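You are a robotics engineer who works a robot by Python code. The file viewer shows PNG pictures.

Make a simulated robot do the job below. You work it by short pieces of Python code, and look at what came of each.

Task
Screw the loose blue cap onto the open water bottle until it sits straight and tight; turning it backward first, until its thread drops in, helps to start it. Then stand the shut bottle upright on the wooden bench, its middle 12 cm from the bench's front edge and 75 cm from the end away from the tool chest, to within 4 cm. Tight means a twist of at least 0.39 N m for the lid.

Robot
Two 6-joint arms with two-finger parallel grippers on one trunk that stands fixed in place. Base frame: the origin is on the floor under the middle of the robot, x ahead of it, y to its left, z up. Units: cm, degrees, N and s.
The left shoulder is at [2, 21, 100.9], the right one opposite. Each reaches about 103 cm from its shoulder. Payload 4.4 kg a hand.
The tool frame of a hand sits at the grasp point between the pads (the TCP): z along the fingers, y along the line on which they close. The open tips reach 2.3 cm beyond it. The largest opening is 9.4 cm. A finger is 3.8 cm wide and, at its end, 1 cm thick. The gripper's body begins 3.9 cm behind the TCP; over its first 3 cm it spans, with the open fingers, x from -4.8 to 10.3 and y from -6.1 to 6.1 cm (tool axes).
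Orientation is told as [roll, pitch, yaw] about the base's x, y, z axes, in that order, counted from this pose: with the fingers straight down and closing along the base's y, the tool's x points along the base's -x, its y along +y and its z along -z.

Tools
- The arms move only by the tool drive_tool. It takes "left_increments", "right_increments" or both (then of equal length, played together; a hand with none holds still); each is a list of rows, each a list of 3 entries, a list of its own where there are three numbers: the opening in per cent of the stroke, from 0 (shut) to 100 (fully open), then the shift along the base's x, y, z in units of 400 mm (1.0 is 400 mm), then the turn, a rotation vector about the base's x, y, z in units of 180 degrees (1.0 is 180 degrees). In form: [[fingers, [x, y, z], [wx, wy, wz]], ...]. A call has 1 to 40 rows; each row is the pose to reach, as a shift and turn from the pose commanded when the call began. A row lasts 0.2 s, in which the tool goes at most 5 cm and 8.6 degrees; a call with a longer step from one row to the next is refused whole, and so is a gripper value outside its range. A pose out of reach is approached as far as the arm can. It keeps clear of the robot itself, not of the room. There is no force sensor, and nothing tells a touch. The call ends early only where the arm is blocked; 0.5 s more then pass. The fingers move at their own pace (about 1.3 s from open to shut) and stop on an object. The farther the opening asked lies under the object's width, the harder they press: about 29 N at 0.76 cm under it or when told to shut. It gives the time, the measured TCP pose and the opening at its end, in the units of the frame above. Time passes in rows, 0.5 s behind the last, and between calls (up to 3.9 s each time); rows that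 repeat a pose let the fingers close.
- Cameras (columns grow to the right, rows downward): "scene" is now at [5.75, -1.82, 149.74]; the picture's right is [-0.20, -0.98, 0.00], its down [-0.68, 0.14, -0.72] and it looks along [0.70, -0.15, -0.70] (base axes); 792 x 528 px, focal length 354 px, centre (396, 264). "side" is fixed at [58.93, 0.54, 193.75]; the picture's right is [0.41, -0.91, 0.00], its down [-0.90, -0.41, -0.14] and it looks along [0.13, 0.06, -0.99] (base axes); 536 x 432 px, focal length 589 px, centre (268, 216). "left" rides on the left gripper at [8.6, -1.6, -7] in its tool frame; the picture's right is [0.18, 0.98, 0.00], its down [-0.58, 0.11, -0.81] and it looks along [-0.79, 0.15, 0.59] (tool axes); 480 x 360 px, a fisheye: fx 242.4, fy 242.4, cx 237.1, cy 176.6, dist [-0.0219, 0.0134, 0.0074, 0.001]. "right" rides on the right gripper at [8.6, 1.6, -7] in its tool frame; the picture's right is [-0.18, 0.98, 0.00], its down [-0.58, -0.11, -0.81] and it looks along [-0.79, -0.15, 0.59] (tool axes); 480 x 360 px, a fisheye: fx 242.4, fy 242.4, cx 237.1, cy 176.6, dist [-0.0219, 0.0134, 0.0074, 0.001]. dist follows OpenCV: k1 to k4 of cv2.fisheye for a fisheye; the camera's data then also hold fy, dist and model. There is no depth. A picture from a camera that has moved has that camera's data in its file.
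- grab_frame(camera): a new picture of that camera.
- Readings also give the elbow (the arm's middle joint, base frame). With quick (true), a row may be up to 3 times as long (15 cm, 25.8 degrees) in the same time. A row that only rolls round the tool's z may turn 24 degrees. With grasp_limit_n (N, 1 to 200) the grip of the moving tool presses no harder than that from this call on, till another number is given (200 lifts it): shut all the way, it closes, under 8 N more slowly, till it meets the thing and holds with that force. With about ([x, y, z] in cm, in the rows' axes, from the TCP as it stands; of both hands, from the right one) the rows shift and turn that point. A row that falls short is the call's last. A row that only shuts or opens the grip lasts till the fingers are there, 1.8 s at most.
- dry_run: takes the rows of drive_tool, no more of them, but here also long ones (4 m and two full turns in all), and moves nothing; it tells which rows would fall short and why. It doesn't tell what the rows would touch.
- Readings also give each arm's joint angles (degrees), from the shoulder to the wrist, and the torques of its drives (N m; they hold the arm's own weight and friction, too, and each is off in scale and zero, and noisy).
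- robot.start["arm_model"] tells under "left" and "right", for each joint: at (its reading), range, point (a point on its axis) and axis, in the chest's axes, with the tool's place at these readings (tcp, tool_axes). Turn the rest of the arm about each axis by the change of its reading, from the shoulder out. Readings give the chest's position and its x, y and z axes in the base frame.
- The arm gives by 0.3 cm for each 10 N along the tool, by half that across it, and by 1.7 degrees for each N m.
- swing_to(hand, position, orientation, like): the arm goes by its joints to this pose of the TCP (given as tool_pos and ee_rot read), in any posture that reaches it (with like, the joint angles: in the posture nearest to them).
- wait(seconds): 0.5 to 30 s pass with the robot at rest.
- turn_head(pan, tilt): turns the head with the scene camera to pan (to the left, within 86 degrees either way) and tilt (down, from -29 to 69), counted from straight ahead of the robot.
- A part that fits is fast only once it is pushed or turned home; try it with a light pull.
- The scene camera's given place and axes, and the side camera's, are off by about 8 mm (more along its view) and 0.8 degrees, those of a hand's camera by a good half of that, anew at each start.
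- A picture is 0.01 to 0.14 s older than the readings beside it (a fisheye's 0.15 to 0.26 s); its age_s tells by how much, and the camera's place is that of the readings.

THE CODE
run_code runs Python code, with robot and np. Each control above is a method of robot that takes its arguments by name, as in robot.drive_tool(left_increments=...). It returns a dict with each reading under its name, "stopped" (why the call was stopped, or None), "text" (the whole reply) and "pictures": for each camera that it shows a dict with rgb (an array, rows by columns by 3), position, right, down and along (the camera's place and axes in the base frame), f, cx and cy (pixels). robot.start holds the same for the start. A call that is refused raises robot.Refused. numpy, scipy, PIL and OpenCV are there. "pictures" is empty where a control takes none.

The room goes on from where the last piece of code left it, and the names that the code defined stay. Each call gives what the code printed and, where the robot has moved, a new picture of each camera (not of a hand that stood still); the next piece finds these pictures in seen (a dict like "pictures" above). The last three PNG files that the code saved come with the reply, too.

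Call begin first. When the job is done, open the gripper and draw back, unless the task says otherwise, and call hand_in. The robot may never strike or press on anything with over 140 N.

Request:
begin()

```text
The code runs in /workdir/runs/start0.
time: 0.0
left_tool_pos: [53.47, 26.84, 125.28]
left_ee_rot: [0.0, -0.1, 0.0]
left_opening: 9.38
left_joint angles: [-17.1, 12.8, 0.0, 91.7, -19.3, 82.0, 20.9]
left_joint torques: [-5.65, -17.05, 0.22, -15.11, -1.08, 0.04, -0.27]
left_elbow: [15.84, 32.15, 144.34]
right_tool_pos: [50.42, -16.35, 128.88]
right_ee_rot: [0.0, 0.0, 0.0]
right_opening: 9.37
right_joint angles: [-29.8, 13.1, 0.0, 91.5, -17.3, 85.9, 32.7]
right_joint torques: [-6.63, -16.16, 0.13, -12.8, -1.27, 0.03, -0.34]
right_elbow: [14.68, -29.45, 145.27]
chest position: [0.01, -0.06, 100.92]
chest axes: [[1.0, 0.0, 0.0], [0.0, 1.0, 0.0], [0.0, 0.0, 1.0]]
head pan, tilt: [-11.8, 44.3]
at 0 s; pictures: scene, right, left, side
```

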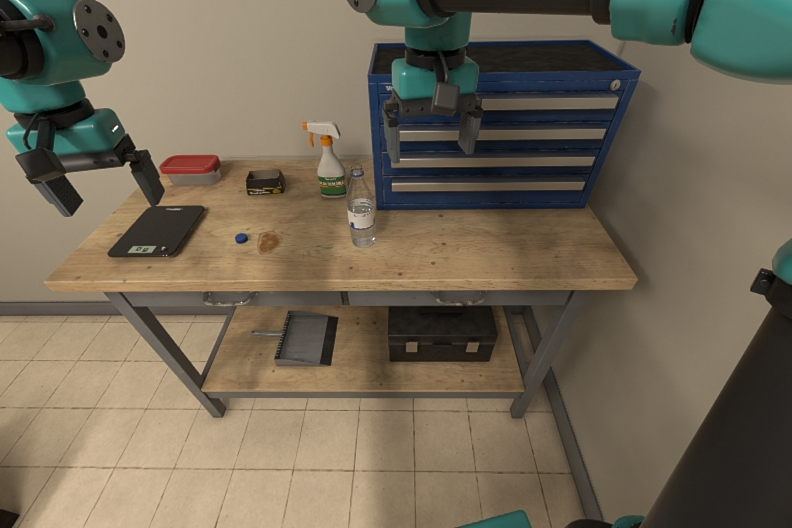

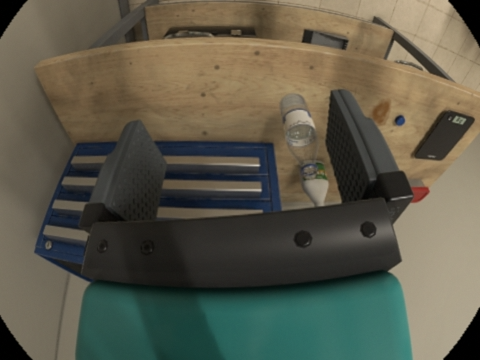

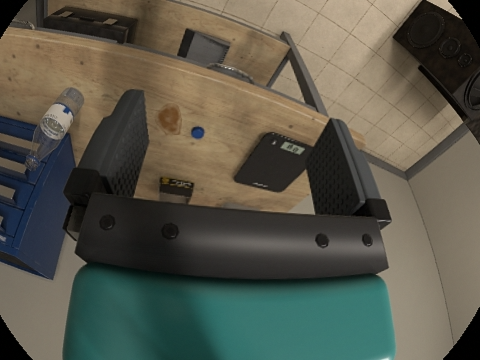

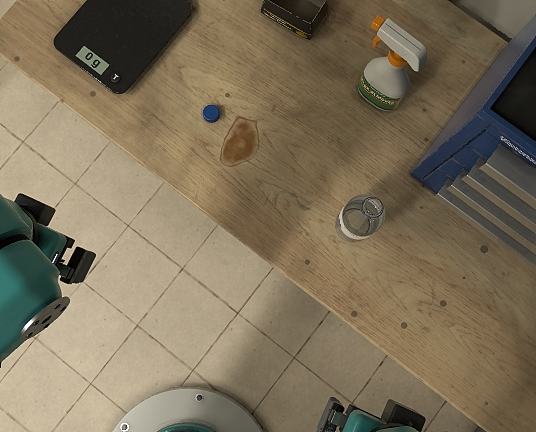

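```python
import cv2, json
from PIL import Image
S=robot.start
for k,v in S.items():
    if k not in('pictures','text'): print(k, v)
for c,p in S['pictures'].items():
    print(c,{k:v for k,v in p.items() if k!='rgb'})
def crop(p,x0,y0,x1,y1,s,name):
    im=p['rgb'] if isinstance(p,dict) else p
    a=cv2.resize(im[y0:y1,x0:x1],None,fx=s,fy=s,interpolation=cv2.INTER_CUBIC)
    Image.fromarray(a).save(name)
crop(S['pictures']['scene'],200,100,420,300,5,'a.png')
crop(S['pictures']['side'],170,60,450,280,4,'b.png')
```

```text
stopped None
time 0.0
left_tool_pos [53.47, 26.84, 125.28]
left_ee_rot [0.0, -0.1, 0.0]
left_opening 9.38
left_joint angles [-17.1, 12.8, 0.0, 91.7, -19.3, 82.0, 20.9]
left_joint torques [-5.65, -17.05, 0.22, -15.11, -1.08, 0.04, -0.27]
left_elbow [15.84, 32.15, 144.34]
right_tool_pos [50.42, -16.35, 128.88]
right_ee_rot [0.0, 0.0, 0.0]
right_opening 9.37
right_joint angles [-29.8, 13.1, 0.0, 91.5, -17.3, 85.9, 32.7]
right_joint torques [-6.63, -16.16, 0.13, -12.8, -1.27, 0.03, -0.34]
right_elbow [14.68, -29.45, 145.27]
chest position [0.01, -0.06, 100.92]
chest axes [[1.0, 0.0, 0.0], [0.0, 1.0, 0.0], [0.0, 0.0, 1.0]]
head pan, tilt [-11.8, 44.3]
arm_model {'left': {'at': [-17.1, 12.84, 0.0, 91.74, -19.3, 81.97, 20.92], 'range': [[-129.0, 129.0], [-84.0, 118.0], [0.0, 0.0], [2.0, 147.0], [-164.0, 164.0], [-115.0, 115.0], [-172.0, 172.0]], 'point': [[2.0, 14.84, -16.77], [2.0, 20.96, 0.0], [4.98, 24.79, 13.16], [15.75, 32.31, 43.42], [27.7, 29.19, 45.61], [53.52, 26.88, 42.11], [53.53, 26.87, 35.11]], 'axis': [[0.0, 0.3429, 0.9394], [0.2941, 0.8978, -0.3277], [0.0, 0.0, 0.0], [0.2941, 0.8978, -0.3277], [-0.925, 0.3537, 0.1389], [0.3571, 0.9341, -0.0004], [-0.0006, 0.0007, 1.0]], 'slides': [False, False, False, False, False, False, False], 'tcp': [53.53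, 26.87, 24.41], 'tool_axes': [[-1.0, 0.0001, -0.0006], [0.0001, 1.0, -0.0007], [0.0006, -0.0007, -1.0]]}, 'right': {'at': [-29.83, 13.1, 0.0, 91.52, -17.34, 85.86, 32.68], 'range': [[-129.0, 129.0], [-84.0, 118.0], [0.0, 0.0], [2.0, 147.0], [-164.0, 164.0], [-115.0, 115.0], [-172.0, 172.0]], 'point': [[2.0, -14.84, -16.77], [2.0, -20.96, 0.0], [4.76, -24.16, 13.38], [14.66, -29.44, 44.4], [25.51, -23.93, 47.45], [50.47, -16.3, 45.63], [50.47, -16.3, 38.63]], 'axis': [[0.0, 0.3429, -0.9394], [-0.4975, 0.8149, 0.2975], [0.0, 0.0, 0.0], [-0.4975, 0.8149, 0.2975], [0.8394, 0.5387, -0.0721], [-0.5402, 0.8416, 0.0001], [0.0, 0.0002, -1.0]], 'slides': [False, False, False, False, False, False, False], 'tcp': [50.47, -16.3, 27.93], 'tool_axes': [[-1.0, -0.0002, 0.0], [-0.0002, 1.0, 0.0002], [0.0, 0.0002, -1.0]]}}
scene {'position': array([  5.75,  -1.82, 149.74]), 'right': array([-0.2037, -0.979 ,  0.    ]), 'down': array([-0.6838,  0.1423, -0.7157]), 'along': array([ 0.7007, -0.1458, -0.6984]), 'f': 354.0, 'cx': 396.0, 'cy': 264.0, 'age_s': 0.035}
right {'position': array([ 41.78, -14.69, 135.81]), 'right': array([ 1.837e-01,  9.829e-01, -3.000e-04]), 'down': array([ 0.5814, -0.1084,  0.8063]), 'along': array([ 0.7925, -0.1483, -0.5914]), 'f': 242.4, 'cx': 237.1, 'cy': 176.6, 'fy': 242.4, 'dist': array([-0.0219,  0.0134,  0.0074,  0.001 ]), 'model': 'fisheye', 'age_s': 0.226}
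left {'position': array([ 44.84,  25.36, 132.1 ]), 'right': array([-0.1846,  0.9828, -0.0018]), 'down': array([0.5806, 0.1105, 0.8066]), 'along': array([ 0.793 ,  0.1479, -0.591 ]), 'f': 242.4, 'cx': 237.1, 'cy': 176.6, 'fy': 242.4, 'dist': array([-0.0219,  0.0134,  0.0074,  0.001 ]), 'model': 'fisheye', 'age_s': 0.18}
side {'position': array([ 58.93,   0.54, 193.75]), 'right': array([ 0.4102, -0.912 ,  0.    ]), 'down': array([-0.9027, -0.406 , -0.1424]), 'along': array([ 0.1298,  0.0584, -0.9898]), 'f': 589.3, 'cx': 268.0, 'cy': 216.0, 'age_s': 0.041}
at 0 s; pictures: a.png, b.png
```

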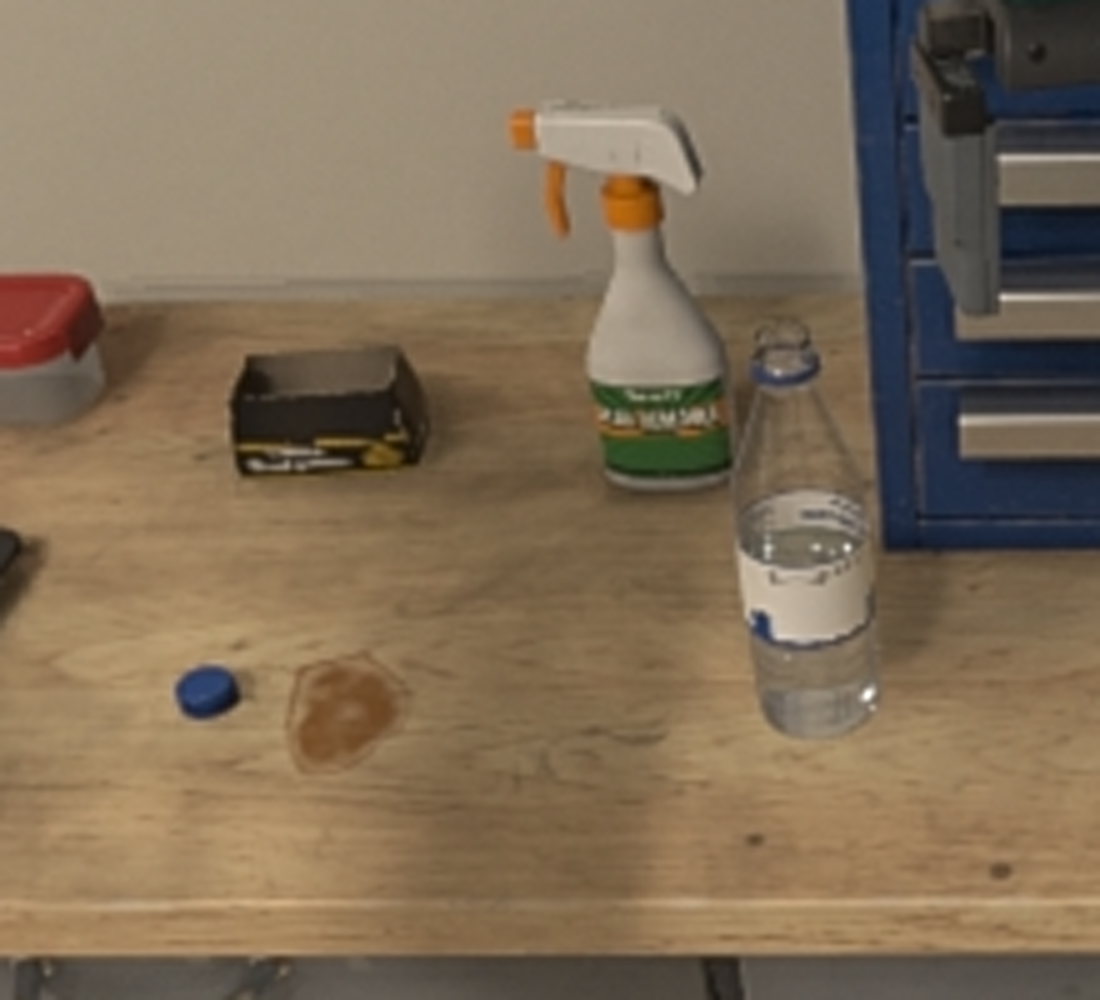

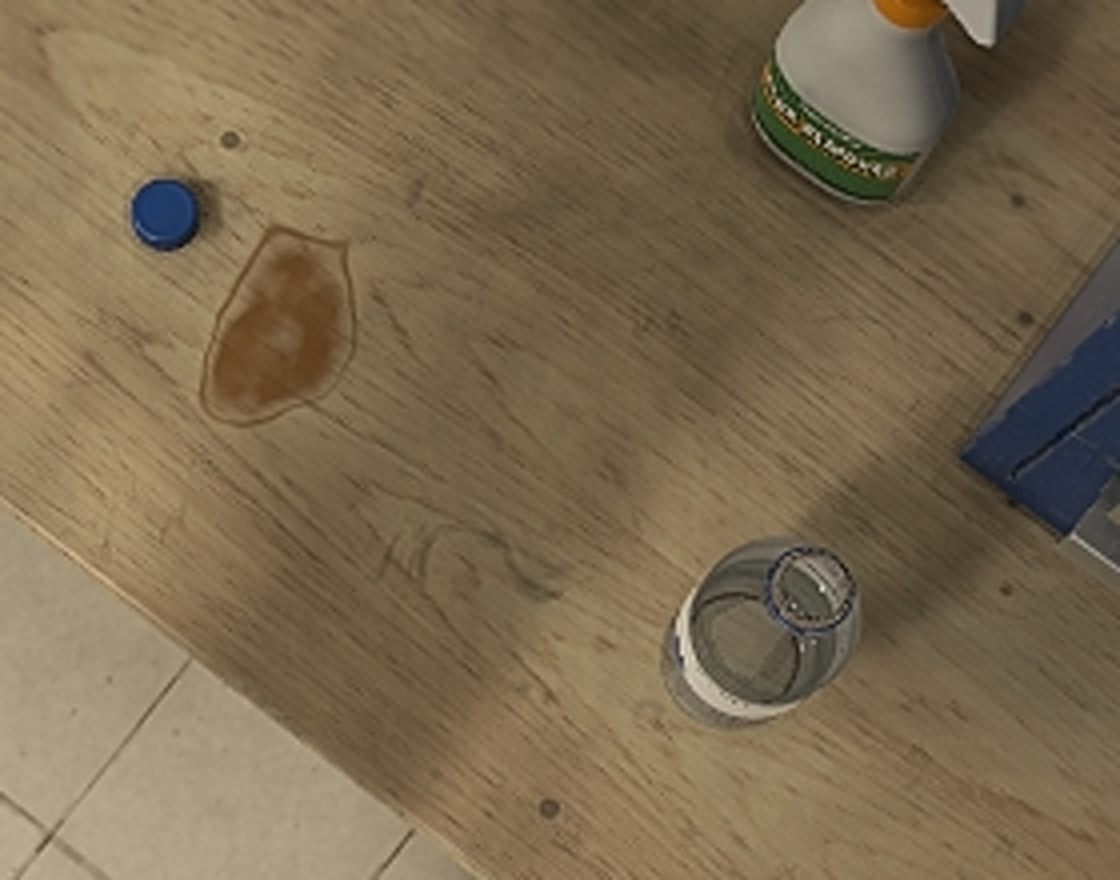

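```python
from scipy.spatial.transform import Rotation as Rot
np.set_printoptions(precision=2,suppress=True,linewidth=150)
def ray(p,u,v):
    if p.get('model')=='fisheye':
        K=np.array([[p['f'],0,p['cx']],[0,p['fy'],p['cy']],[0,0,1.]])
        x=(u-p['cx'])/p['f'];y=(v-p['cy'])/p['fy'];td=np.hypot(x,y);th=td
        k=p['dist']
        for i in range(20):
            f=th*(1+k[0]*th**2+k[1]*th**4+k[2]*th**6+k[3]*th**8)-td
            df=1+3*k[0]*th**2+5*k[1]*th**4+7*k[2]*th**6+9*k[3]*th**8
            th-=f/df
        s=np.sin(th)/td if td>1e-9 else 1
        d=np.array([x*s,y*s,np.cos(th)])
    else:
        d=np.array([(u-p['cx'])/p['f'],(v-p['cy'])/p['f'],1.])
    w=d[0]*np.array(p['right'])+d[1]*np.array(p['down'])+d[2]*np.array(p['along'])
    return np.array(p['position'],float),w/np.linalg.norm(w)
def proj(p,X):
    X=np.asarray(X,float)
    d=X-np.array(p['position'])
    x,y,z=d@np.array(p['right']),d@np.array(p['down']),d@np.array(p['along'])
    if p.get('model')=='fisheye':
        r=np.hypot(x,y);th=np.arctan2(r,z);k=p['dist']
        td=th*(1+k[0]*th**2+k[1]*th**4+k[2]*th**6+k[3]*th**8)
        return np.stack([p['cx']+p['f']*td*x/r,p['cy']+p['fy']*td*y/r],-1)
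    return np.stack([p['cx']+p['f']*x/z,p['cy']+p['f']*y/z],-1)
def tri(*obs):
    A=np.zeros((3,3));b=np.zeros(3);rs=[ray(*o) for o in obs]
    for o,d in rs:
        M=np.eye(3)-np.outer(d,d);A+=M;b+=M@o
    X=np.linalg.solve(A,b)
    return X,[round(float(np.linalg.norm(np.cross(X-o,d))),2) for o,d in rs]
def onz(p,u,v,z):
    o,d=ray(p,u,v);return o+d*(z-o[2])/d[2]
P0=S['pictures'];sc,sd,lf,rt=P0['scene'],P0['side'],P0['left'],P0['right']
print('cap',tri((sc,241,237),(sd,211,113),(lf,198,132),(rt,400,120)))
print('cap',tri((sc,241,237),(sd,211,113)))
print('mouth',tri((sc,356,166.5),(sd,373,206.5)))
print('knot',tri((sc,350.8,267.6),(sd,307,261.8)))
print('chest corner',tri((sc,377,209.5),(sd,410,174)))
print('left corner',tri((sc,44,282),(lf,367,142)))
print('right corner',tri((sc,638,281),(rt,35,67)))
```

```text
cap (array([85.46, 23.82, 89.52]), [0.57, 0.32, 0.52, 0.31])
cap (array([86.02, 24.21, 88.37]), [0.09, 0.09])
mouth (array([ 77.28,  -7.67, 110.43]), [0.02, 0.02])
knot (array([68.05, -3.24, 88.65]), [0.26, 0.26])
chest corner (array([ 90.3 , -13.69,  88.86]), [0.05, 0.05])
left corner (array([85.27, 74.79, 82.51]), [0.16, 0.16])
right corner (array([ 49.13, -67.98,  89.38]), [0.27, 0.27])
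at 0 s; pictures: none, as the robot has not moved
```

```python
crop(sc,20,230,160,320,7,'a.png')
crop(sc,540,230,680,320,7,'b.png')
for z in(87.5,88,88.5,89):
    print(z,onz(sc,44.5,281.5,z),onz(sc,638,280.5,z),onz(sd,0,53,z),onz(sd,480,430,z),onz(lf,367,142,z),onz(rt,35,67,z))
print(onz(sc,363,241,88),onz(sd,357,222,88))
```

```text
87.5 [79.47 68.86 87.5 ] [ 50.79 -70.58  87.5 ] [80.5  65.99 87.5 ] [ 53.78 -42.01  87.5 ] [81.22 70.01 87.5 ] [ 49.38 -69.72  87.5 ]
88 [78.88 68.3  88.  ] [ 50.43 -70.03  88.  ] [80.4  65.68 88.  ] [ 53.81 -41.81  88.  ] [80.82 69.51 88.  ] [ 49.3  -69.15  88.  ]
88.5 [78.29 67.73 88.5 ] [ 50.07 -69.48  88.5 ] [80.3  65.37 88.5 ] [ 53.83 -41.61  88.5 ] [80.41 69.01 88.5 ] [ 49.22 -68.58  88.5 ]
89 [77.7  67.16 89.  ] [ 49.71 -68.92  89.  ] [80.19 65.07 89.  ] [ 53.86 -41.41  89.  ] [80.   68.51 89.  ] [ 49.15 -68.01  89.  ]
[78.12 -7.86 88.  ] [78.41 -8.36 88.  ]
at 0 s; pictures: a.png, b.png
```

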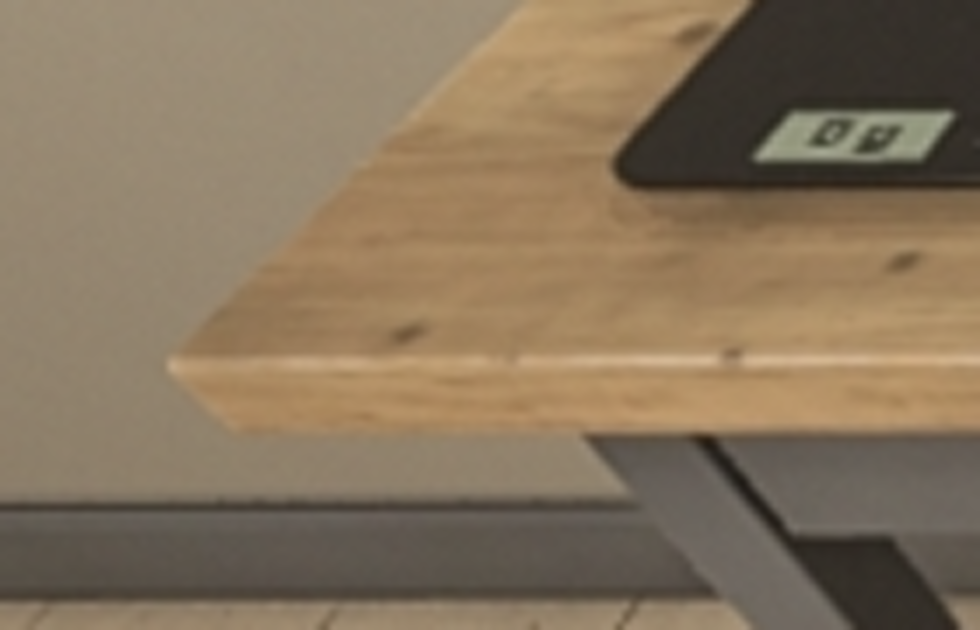

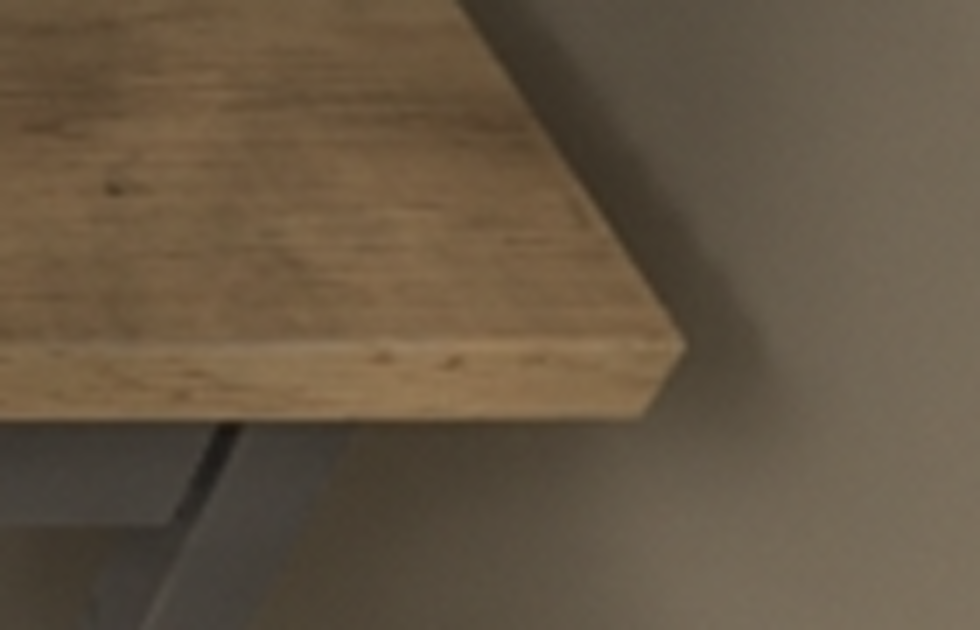

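```python
R0=np.diag([-1.,1,-1])
def RofE(e): return Rot.from_euler('xyz',e,degrees=True).as_matrix()@R0
def EofR(R): return Rot.from_matrix(R@R0.T).as_euler('xyz',degrees=True)
cmd={h:[np.array(S[h+'_tool_pos'],float),RofE(S[h+'_ee_rot']),100.] for h in('left','right')}
last=S
def rows_for(h,poses):
    p0,Rr,_=cmd[h]
    return [[float(g),((np.array(p)-p0)/40).tolist(),(Rot.from_matrix(R@Rr.T).as_rotvec()/np.pi).tolist()] for p,R,g in poses]
def show(r,h):
    print(h,'t',r['time'],'pos',r[h+'_tool_pos'],'rot',r[h+'_ee_rot'],'open',r[h+'_opening'],'q',r[h+'_joint angles'],'tq',r[h+'_joint torques'],'stop',r['stopped'])
def play(h,poses,quiet=False,**kw):
    global last
    for i in range(0,len(poses),40):
        ch=poses[i:i+40]
        r=robot.drive_tool(**{h+'_increments':rows_for(h,ch)},**kw);last=r
        if r['stopped']:
            print('STOPPED',r['text'])
            cmd[h]=[np.array(r[h+'_tool_pos'],float),RofE(r[h+'_ee_rot']),ch[-1][2]]
            raise RuntimeError('stopped')
        cmd[h]=[np.array(ch[-1][0],float),ch[-1][1],ch[-1][2]]
    if not quiet: show(r,h)
    return r
def path(h,p=None,R=None,g=None,v=3.,w=7.,hold=1,smooth=True):
    p0,Ra,g0=cmd[h]
    p=p0 if p is None else np.array(p,float);R=Ra if R is None else R;g=g0 if g is None else g
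    rv=Rot.from_matrix(R@Ra.T).as_rotvec()
    k=1.571 if smooth else 1
    n=max(1,int(np.ceil(k*max(np.linalg.norm(p-p0)/v,np.degrees(np.linalg.norm(rv))/w))))
    out=[]
    for i in range(1,n+1):
        s=(1-np.cos(np.pi*i/n))/2 if smooth else i/n
        out.append((p0+(p-p0)*s,Rot.from_rotvec(rv*s).as_matrix()@Ra,g))
    return out+[out[-1]]*hold
def move(h,p=None,R=None,g=None,v=4.,w=8.,hold=1,smooth=True,quiet=False,**kw):
    return play(h,path(h,p,R,g,v,w,hold,smooth),quiet=quiet,**kw)
def dry(h,*poses):
    r=robot.dry_run(**{h+'_increments':rows_for(h,[(p,R,100) for p,R in poses])});print(r['text'])
# kinematics
AM=S['arm_model'];CH=np.array(S['chest position'])
def fk(h,q,pts=False):
    m=AM[h];T=np.eye(4);P=[]
    for i in range(7):
        a=np.array(m['axis'][i]);pt=np.array(m['point'][i])
        P.append(T[:3,:3]@pt+T[:3,3]+CH)
        if np.linalg.norm(a)<.5: continue
        Rj=Rot.from_rotvec(a/np.linalg.norm(a)*np.radians(q[i]-m['at'][i])).as_matrix()
        J=np.eye(4);J[:3,:3]=Rj;J[:3,3]=pt-Rj@pt;T=T@J
    p=T[:3,:3]@np.array(m['tcp'])+T[:3,3]+CH;R=T[:3,:3]@np.array(m['tool_axes']).T
    return (p,R,np.array(P)) if pts else (p,R)
from scipy.optimize import least_squares
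def ik(h,p,R,q0=None):
    m=AM[h];idx=[0,1,3,4,5,6];q0=np.array(m['at'] if q0 is None else q0,float)
    lo=np.array(m['range'])[idx,0];hi=np.array(m['range'])[idx,1]
    def f(x):
        q=np.zeros(7);q[idx]=x;pp,RR=fk(h,q)
        return np.r_[pp-p,20*Rot.from_matrix(RR@R.T).as_rotvec()]
    s=least_squares(f,np.clip(q0[idx],lo+.1,hi-.1),bounds=(lo,hi));q=np.zeros(7);q[idx]=s.x
    return q,round(float(np.linalg.norm(s.fun)),2)
for p,e in [([86,24.2,90.7],[0,0,0]),([86,24.2,90.7],[0,-12,0]),([76,22,90.7],[0,0,0]),([77.3,-7.7,112],[0,0,0]),([71,0,112],[0,0,0]),([75.4,-7.9,112],[0,0,0])]:
    print(p,e,*ik('left',np.array(p),RofE(e)))
dry('left',([86,24.2,100],RofE([0,0,0])),([86,24.2,90.7],RofE([0,0,0])))
```

```text
[86, 24.2, 90.7] [0, 0, 0] [ -4.16  74.28   0.    26.62 -20.25  81.19   7.67] 0.0
[86, 24.2, 90.7] [0, -12, 0] [ -4.09  63.23   0.    52.38 -25.    55.77  14.63] 0.0
[76, 22, 90.7] [0, 0, 0] [ -6.19  53.66   0.    73.83 -23.94  57.16  20.13] 0.0
[77.3, -7.7, 112] [0, 0, 0] [-30.69  73.31   0.    14.51 -17.76 101.1   28.44] 0.58
[71, 0, 112] [0, 0, 0] [-28.29  48.98   0.    62.5  -17.92  78.88  33.39] 0.0
[75.4, -7.9, 112] [0, 0, 0] [-31.42  65.97   0.    30.66 -17.06  93.96  31.83] 0.0
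left hand would fall short: row 1 (row 1: the arm is stretched; short by 1.7 cm and 0.0 degrees; another posture of the arm reaches the last pose)
at 0 s; pictures: scene, side
```

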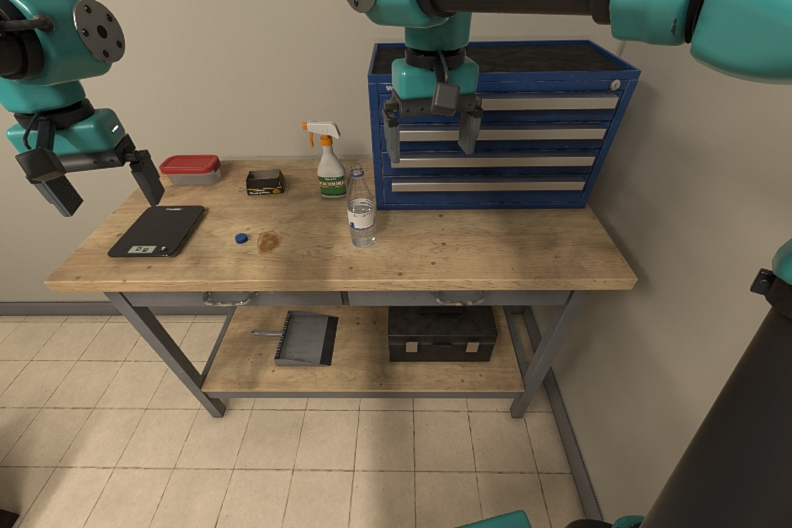

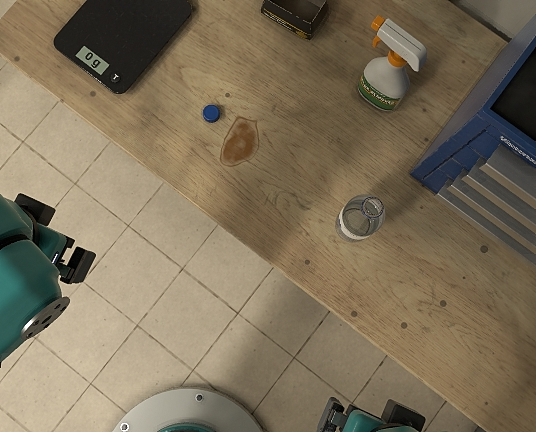

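```python
views=[]
def snap(h,cam=None):
    cam=cam or h
    r=robot.grab_frame(camera=cam)
    p=dict(r['pictures'][cam])
    rr=r if h+'_tool_pos' in r else last
    p['tp']=np.array(rr[h+'_tool_pos'],float);p['tR']=RofE(rr[h+'_ee_rot']);p['open']=rr[h+'_opening']
    return p
r=move('left',[74,24,108],RofE([0,0,0]),hold=3)
views.append(snap('left'))
r=move('left',[79,24,98],RofE([0,0,0]),hold=3)
views.append(snap('left'))
print({k:v for k,v in views[-1].items() if k!='rgb'})
```

```text
left t 3.0 pos [73.89, 24.11, 108.1] rot [0.0, -0.1, 0.0] open 9.38 q [-9.7, 43.0, 0.0, 67.7, -20.6, 73.8, 16.3] tq [-10.91, -29.86, 0.18, -14.75, -1.05, -0.03, -0.29] stop None
left t 4.6 pos [78.99, 23.93, 98.06] rot [0.0, -0.1, 0.0] open 9.38 q [-6.6, 53.8, 0.0, 60.6, -21.3, 69.3, 14.9] tq [-12.47, -33.41, 0.09, -14.39, -1.03, -0.04, -0.24] stop None
{'position': array([ 70.15,  22.44, 104.91]), 'right': array([-0.18,  0.98, -0.  ]), 'down': array([0.58, 0.11, 0.81]), 'along': array([ 0.79,  0.15, -0.59]), 'f': 242.4, 'cx': 237.1, 'cy': 176.6, 'fy': 242.4, 'dist': array([-0.02,  0.01,  0.01,  0.  ]), 'model': 'fisheye', 'age_s': 0.172, 'tp': array([78.99, 23.93, 98.06]), 'tR': array([[-1.,  0.,  0.],
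       [ 0.,  1.,  0.],
       [-0.,  0., -1.]]), 'open': 9.38}
at 5 s; pictures: scene, left, side
```

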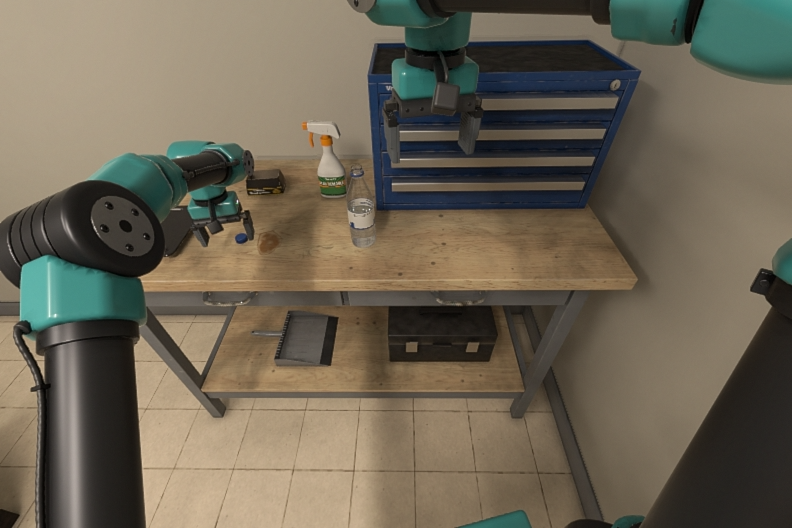

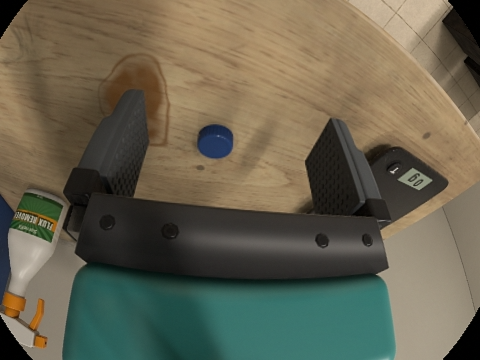

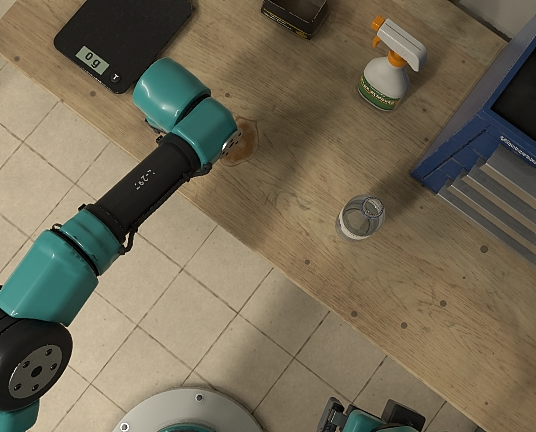

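```python
for p,e in [([80,19,99],[0,0,45]),([80,19,99],[0,0,90]),([79,24,97],[0,-15,20]),([83,24,96],[0,-20,0]),([80,28,99],[0,0,-45]),([80,30,100],[0,0,-90]),([78,24,99],[15,0,-20]),([78,24,99],[-15,0,0]),([74,24,98],[0,10,0])]:
    q,err=ik('left',np.array(p,float),RofE(e),last['left_joint angles'])
    if err>.05: print('skip',p,e,q);continue
    move('left',p,RofE(e),hold=3)
    views.append(snap('left'))
def mont(ims,n,name,s=1):
    ims=[i['rgb'] if isinstance(i,dict) else i for i in ims]
    while len(ims)%n: ims.append(np.zeros_like(ims[0]))
    a=np.vstack([np.hstack(ims[i:i+n]) for i in range(0,len(ims),n)])
    Image.fromarray(cv2.resize(a,None,fx=s,fy=s,interpolation=cv2.INTER_CUBIC)).save(name)
mont(views,4,'a.png')
```

```text
left t 7.1 pos [80.08, 19.08, 99.05] rot [0.0, -0.1, 45.2] open 9.38 q [-10.1, 56.7, 0.0, 55.7, -20.8, 72.4, 62.4] tq [-12.34, -33.15, 0.03, -14.91, -1.0, 0.01, -0.34] stop None
left t 9.6 pos [79.97, 19.12, 98.84] rot [0.1, -0.1, 89.7] open 9.38 q [-10.1, 56.8, 0.0, 55.7, -20.8, 72.5, 107.1] tq [-12.5, -33.68, 0.26, -14.78, -1.06, 0.0, -0.34] stop None
left t 13.3 pos [79.12, 24.02, 96.99] rot [-0.1, -14.9, 20.1] open 9.38 q [-6.9, 48.6, 0.0, 77.1, -36.0, 48.2, 47.6] tq [-11.66, -31.46, 0.14, -14.8, -1.07, -0.19, -0.27] stop None
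left t 15.0 pos [83.06, 24.0, 96.13] rot [0.1, -19.8, 0.0] open 9.38 q [-5.5, 52.1, 0.0, 70.2, -31.5, 43.1, 22.6] tq [-11.86, -32.36, 0.06, -14.57, -1.08, -0.35, -0.23] stop None
left t 17.7 pos [80.02, 28.09, 98.93] rot [-0.2, 0.0, -44.9] open 9.38 q [-3.9, 55.1, 0.0, 54.3, -20.9, 73.2, -34.4] tq [-12.69, -33.47, 0.32, -14.4, -1.07, 0.01, -0.23] stop None
left t 20.2 pos [80.04, 29.97, 100.1] rot [-0.3, 0.0, -89.9] open 9.38 q [-2.8, 54.8, 0.0, 52.5, -20.7, 75.0, -81.3] tq [-12.65, -33.45, -0.02, -14.89, -1.08, 0.02, -0.2] stop None
left t 23.9 pos [78.18, 23.99, 98.98] rot [14.8, 0.2, -19.9] open 9.38 q [-9.1, 50.8, 0.0, 71.4, -38.7, 64.2, 7.6] tq [-11.69, -31.74, 0.0, -14.77, -1.17, 0.12, -0.34] stop None
left t 26.2 pos [78.17, 24.02, 99.03] rot [-15.1, 0.2, 0.1] open 9.38 q [-3.8, 52.2, 0.0, 58.2, -5.3, 70.2, 5.7] tq [-12.09, -32.47, 0.39, -14.33, -0.84, 0.01, -0.32] stop None
left t 27.7 pos [73.9, 23.85, 98.18] rot [0.0, 10.0, -0.2] open 9.38 q [-6.8, 51.1, 0.0, 66.1, -18.9, 76.4, 15.1] tq [-11.77, -31.35, 0.15, -14.71, -0.9, 0.22, -0.33] stop None
at 28 s; pictures: scene, left, side, a.png
```

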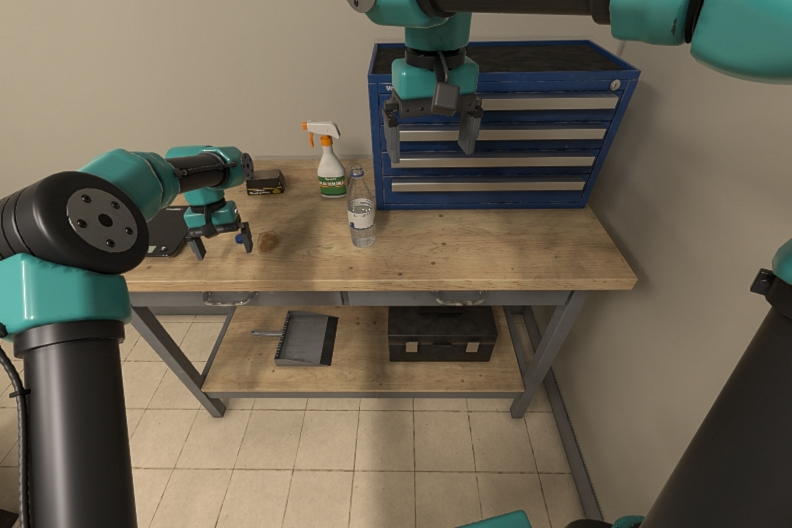

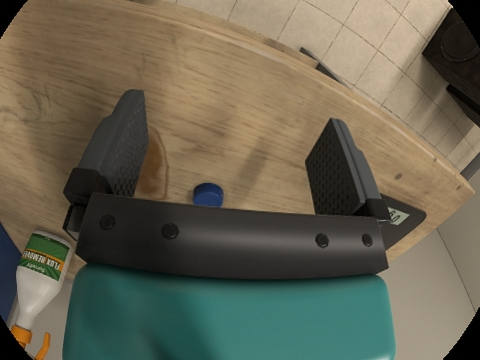

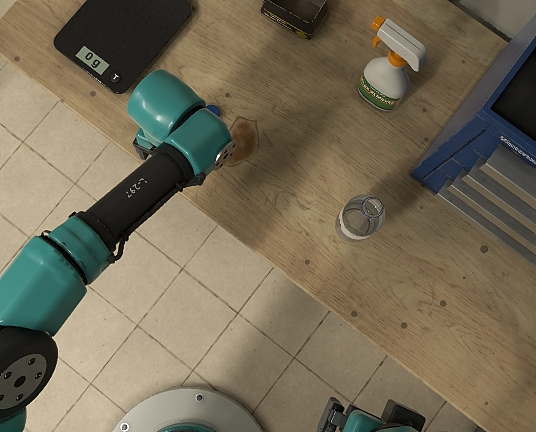

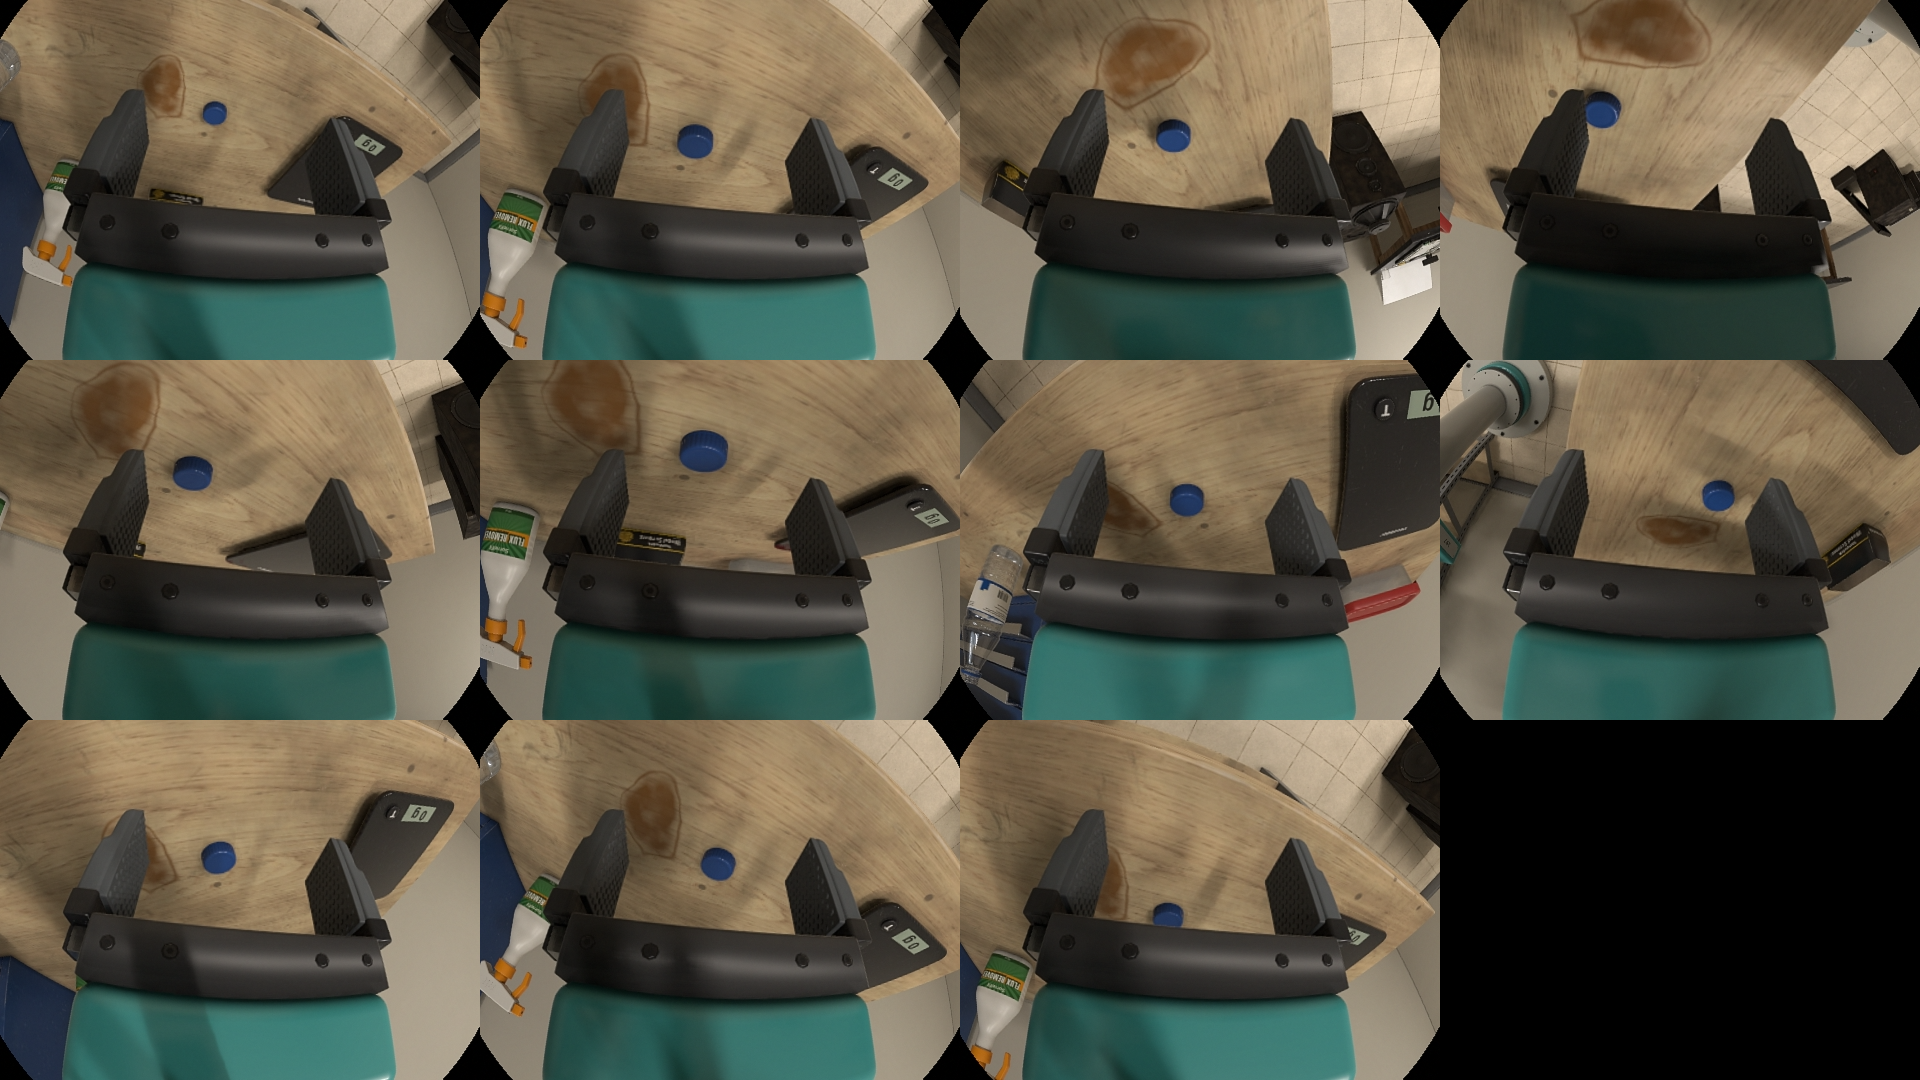

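```python
def rays(p,uv):
    uv=np.asarray(uv,float);x=(uv[:,0]-p['cx'])/p['f'];y=(uv[:,1]-p['cy'])/p['f']
    if p.get('model')=='fisheye':
        td=np.hypot(x,y)+1e-12;th=td.copy();k=p['dist']
        for i in range(8):
            th-=(th*(1+k[0]*th**2+k[1]*th**4+k[2]*th**6+k[3]*th**8)-td)/(1+3*k[0]*th**2+5*k[1]*th**4+7*k[2]*th**6+9*k[3]*th**8)
        s=np.sin(th)/td;d=np.c_[x*s,y*s,np.cos(th)]
    else: d=np.c_[x,y,np.ones_like(x)]
    d=d@np.array([p['right'],p['down'],p['along']]);return d/np.linalg.norm(d,axis=1)[:,None]
def adj(p,c,dv=None):
    # c: camera offset (3 cm in tool axes, 3 deg in tool axes); dv: per-view pose noise
    q=dict(p);Rt=p['tR'];dR=Rot.from_rotvec(Rt@np.radians(c[3:6])).as_matrix()
    pos=p['position']+Rt@c[:3];A=np.array([p['right'],p['down'],p['along']])@dR.T
    if dv is not None:
        d2=Rot.from_rotvec(np.radians(dv[3:6])).as_matrix()
        pos=p['tp']+dv[:3]+d2@(pos-p['tp']);A=A@d2.T
    q['position']=pos;q['right'],q['down'],q['along']=A;return q
gm=np.full((360,480),255,np.uint8)
cv2.fillPoly(gm,[np.array([[55,360],[58,170],[95,115],[122,83],[150,83],[155,140],[143,192],[305,205],[298,158],[328,112],[352,118],[380,165],[396,200],[402,360]])],0)
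yy,xx=np.mgrid[:360,:480];gm[np.hypot(xx-237,yy-177)>245]=0
RES=.08;X0,Y0=68,0;NX,NY=420,600
def ortho(p,z):
    gx,gy=np.meshgrid(X0+RES*np.arange(NX),Y0+RES*np.arange(NY))
    uv=proj(p,np.stack([gx,gy,np.full_like(gx,z)],-1)).astype(np.float32)
    im=cv2.remap(p['rgb'],uv[...,0],uv[...,1],cv2.INTER_CUBIC)
    m=cv2.remap(gm,uv[...,0],uv[...,1],cv2.INTER_NEAREST)
    inb=((gx-79)*.979-(gy-68)*.205>1.5)&(gy<41)&(gx<98)
    hsv=cv2.cvtColor(im,cv2.COLOR_RGB2HSV)
    bad=cv2.dilate(((hsv[...,0]>40)&(hsv[...,0]<160)|(hsv[...,2]<55)).astype(np.uint8),np.ones((9,9)))
    m=(m>0)&inb&(bad==0)
    g=cv2.cvtColor(im,cv2.COLOR_RGB2GRAY).astype(np.float32)
    g=cv2.GaussianBlur(g,(0,0),1.2)/ (cv2.GaussianBlur(g,(0,0),7)+1)-1
    return im,g,m
def matches(vs,z,sr):
    O=[ortho(p,z) for p in vs];M=[];H=22
    for i in range(len(vs)):
        for j in range(i+1,len(vs)):
            for y in range(H+sr,NY-H-sr,30):
                for x in range(H+sr,NX-H-sr,30):
                    if not(O[i][2][y-H:y+H+1,x-H:x+H+1].all() and O[j][2][y-H:y+H+1,x-H:x+H+1].all()):continue
                    c=cv2.matchTemplate(O[j][1][y-H-sr:y+H+sr+1,x-H-sr:x+H+sr+1],O[i][1][y-H:y+H+1,x-H:x+H+1],cv2.TM_CCOEFF_NORMED)
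                    _,mx,_,(a,b)=cv2.minMaxLoc(c)
                    if mx<.7 or min(a,b)==0 or max(a,b)==2*sr:continue
                    da=.5*(c[b,a-1]-c[b,a+1])/(c[b,a-1]-2*mx+c[b,a+1]);db=.5*(c[b-1,a]-c[b+1,a])/(c[b-1,a]-2*mx+c[b+1,a])
                    A=[X0+RES*x,Y0+RES*y,z];B=[X0+RES*(x+a+da-sr),Y0+RES*(y+b+db-sr),z]
                    M.append((i,j,*proj(vs[i],A),*proj(vs[j],B)))
    return np.array(M)
def solve(views,M,x0):
    n=len(views);I=M[:,0].astype(int);J=M[:,1].astype(int)
    def f(x):
        z=x[6];A=np.zeros((len(M),2));B=A.copy()
        for k,p in enumerate(views):
            q=adj(p,x[:6],x[7+6*k:13+6*k])
            for idx,col,out in((I==k,2,A),(J==k,4,B)):
                if idx.any():
                    d=rays(q,M[idx,col:col+2]);out[idx]=(q['position']+d*((z-q['position'][2])/d[:,2])[:,None])[:,:2]
        e=(A-B).ravel()/.06
        e=np.sign(e)*np.sqrt(2*np.log1p(e*e/2))
        return np.r_[e,x[:3]/.4,x[3:6]/.4,(x[7:].reshape(-1,6)/[.07,.07,.07,.1,.1,.1]).ravel()]
    s=least_squares(f,x0);C=np.linalg.inv(s.jac.T@s.jac)
    print(len(M),'x',s.x[:7],'sd',np.sqrt(np.diag(C))[:7],'med',np.median(abs(s.fun[:2*len(M)]))*.06)
    return s.x
x=np.r_[np.zeros(6),88.5,np.zeros(6*len(views))]
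for sr in(20,8,5):
    vs=[adj(p,x[:6],x[7+6*k:13+6*k]) for k,p in enumerate(views)]
    M=matches(vs,x[6],sr);x=solve(views,M,x)
print(x[7:].reshape(-1,6))
calL=x[:6].copy();ZB=x[6]
vs=[adj(p,x[:6],x[7+6*k:13+6*k]) for k,p in enumerate(views)]
mont([ortho(p,ZB)[0] for p in vs],6,'a.png',.7)
```

```text
1089 x [-0.18  0.14 -0.39 -0.25  0.02  0.06 90.19] sd [0.08 0.05 0.12 0.04 0.04 0.16 0.15] med 0.01371366064346674
884 x [-0.08  0.15 -0.39 -0.24  0.01  0.13 90.07] sd [0.08 0.05 0.12 0.04 0.04 0.16 0.15] med 0.006958102551188679
893 x [-0.08  0.16 -0.39 -0.25  0.01  0.16 90.08] sd [0.08 0.05 0.12 0.04 0.04 0.16 0.15] med 0.007076579512104175
[[ 0.04 -0.05 -0.08  0.11 -0.03 -0.09]
 [ 0.09 -0.03  0.03  0.    0.05  0.01]
 [-0.07 -0.03 -0.11 -0.01  0.03  0.05]
 [-0.01 -0.08  0.02  0.04  0.05  0.07]
 [ 0.07  0.05  0.12 -0.06 -0.12  0.06]
 [-0.04  0.06  0.04  0.02  0.03 -0.  ]
 [-0.07  0.05  0.05 -0.02  0.03  0.02]
 [-0.02  0.   -0.08  0.15  0.05 -0.07]
 [-0.03  0.01  0.02  0.01 -0.04 -0.04]
 [ 0.07  0.12  0.07 -0.04 -0.04  0.03]
 [-0.03 -0.1  -0.08 -0.02 -0.01 -0.07]]
at 28 s; pictures: a.png
```

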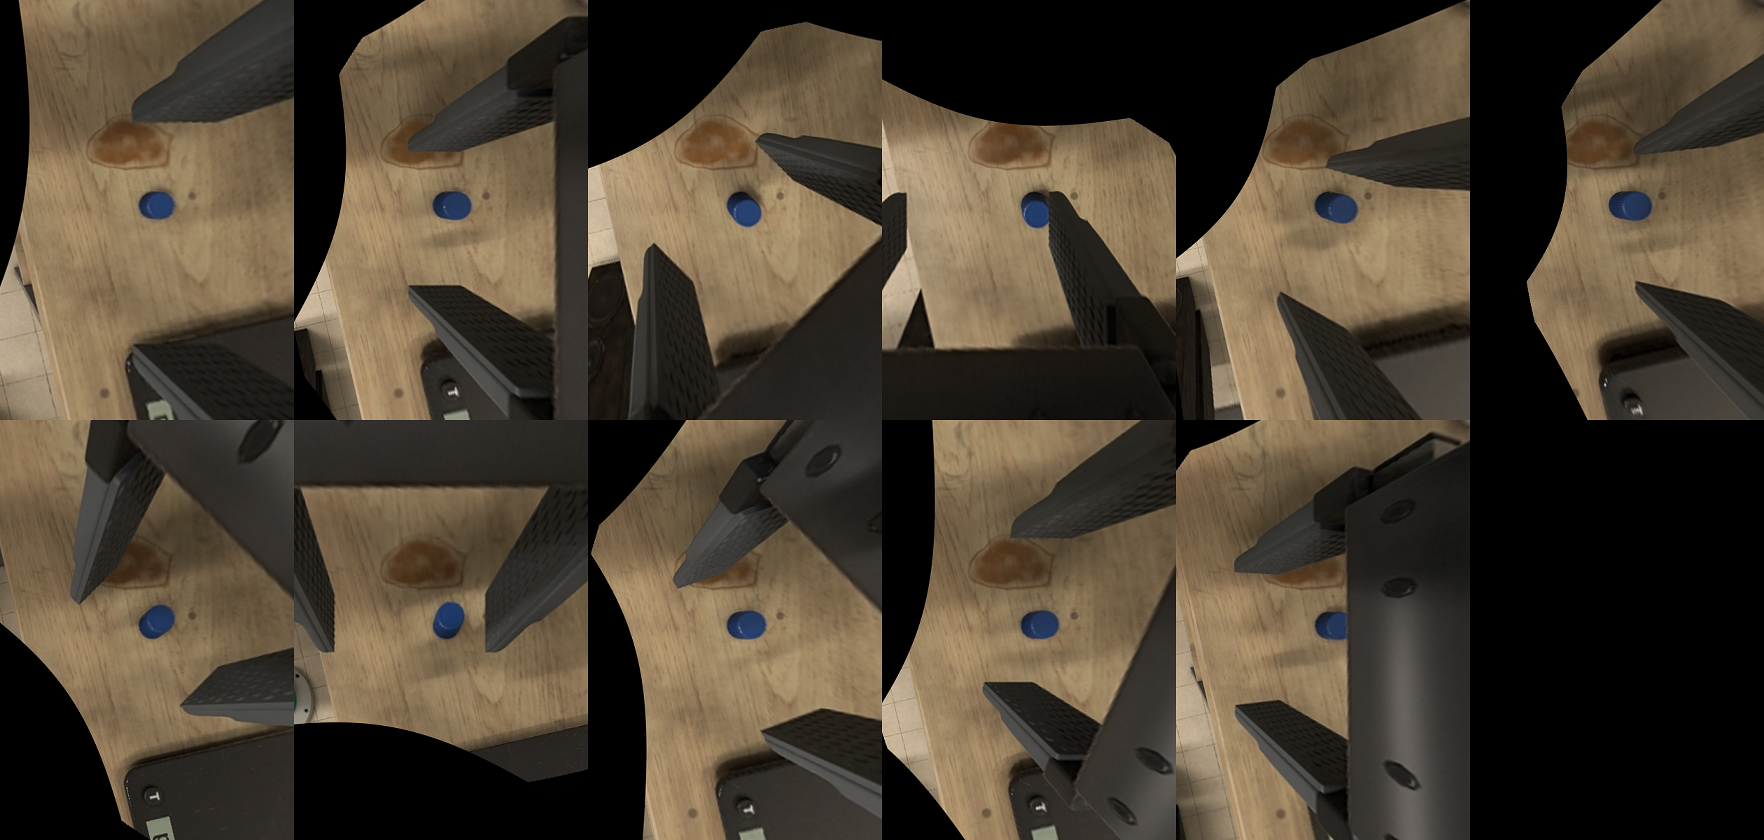

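```python
def blue_contour(p,near,up=4,rad=60):
    im=cv2.resize(p['rgb'],None,fx=up,fy=up,interpolation=cv2.INTER_CUBIC).astype(np.float32)
    b=(im[...,2]-im[...,0])/(im.sum(2)+30)
    m=(b>.06).astype(np.uint8)
    cs,_=cv2.findContours(m,cv2.RETR_EXTERNAL,cv2.CHAIN_APPROX_NONE)
    cs=[(c[:,0,:]+.5)/up-.5 for c in cs if len(c)>60]
    return min(cs,key=lambda c:np.linalg.norm(c.mean(0)-near))
ang=np.linspace(0,2*np.pi,90,endpoint=False)
def circ(c,r,R=np.eye(3)): return np.asarray(c)+r*(np.cos(ang)[:,None]*R[:,0]+np.sin(ang)[:,None]*R[:,1])
DIR=np.c_[np.cos(ang[::3]),np.sin(ang[::3])]
use=[0,1,2,4,5,6,7,8,9]
C={k:blue_contour(vs[k],proj(vs[k],[85,23.5,90.7])) for k in use}
def f(y):
    e=[]
    for k in use:
        uv=proj(vs[k],np.r_[circ([y[0],y[1],y[4]],y[2]),circ([y[0],y[1],y[4]+y[3]],y[2])])
        e.append((uv@DIR.T).max(0)-(C[k]@DIR.T).max(0))
    return np.concatenate(e)
s=least_squares(f,[85,23.5,1.5,1.2,ZB]);print(s.x,np.std(s.fun));capfit=s.x
def draw(p,pts,s=4,box=None,cols=None):
    a=cv2.resize(p['rgb'],None,fx=s,fy=s,interpolation=cv2.INTER_CUBIC)
    for i,P in enumerate(pts):
        for u,v in np.atleast_2d(proj(p,P)):
            cv2.circle(a,(int(round((u+.5)*s-.5)),int(round((v+.5)*s-.5))),1,[(255,0,0),(0,255,0),(255,255,0),(255,0,255),(0,255,255)][i%5],-1)
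    if box is not None:
        x0,y0,x1,y1=[int(b) for b in box]
        a=np.pad(a,((200*s,200*s),(200*s,200*s),(0,0)))[(y0+200)*s:(y1+200)*s,(x0+200)*s:(x1+200)*s]
    return a
y=capfit;ims=[]
for k in (1,2,5,7):
    u,v=proj(vs[k],[y[0],y[1],90.7]).astype(int)
    ims.append(draw(vs[k],[circ([y[0],y[1],y[4]],y[2])[::2],circ([y[0],y[1],y[4]+y[3]],y[2])[::2]],8,(u-35,v-30,u+35,v+30)))
mont(ims,2,'a.png')
# corners again, on the measured height
print(onz(sc,44.3,281.5,ZB),onz(sc,637.5,279,ZB),onz(vs[0],451,143,ZB),onz(vs[10],474,191,ZB),onz(adj(dict(lf,tR=RofE([0,-.1,0]),tp=None),calL),367,142,ZB))
```

```text
[85.36 23.44  1.45  1.18 90.06] 0.22145345855698462
[76.43 65.98 90.08] [ 49.37 -67.94  90.08] [80.94 68.5  90.08] [80.33 67.92 90.08] [79.78 68.24 90.08]
at 28 s; pictures: a.png
```

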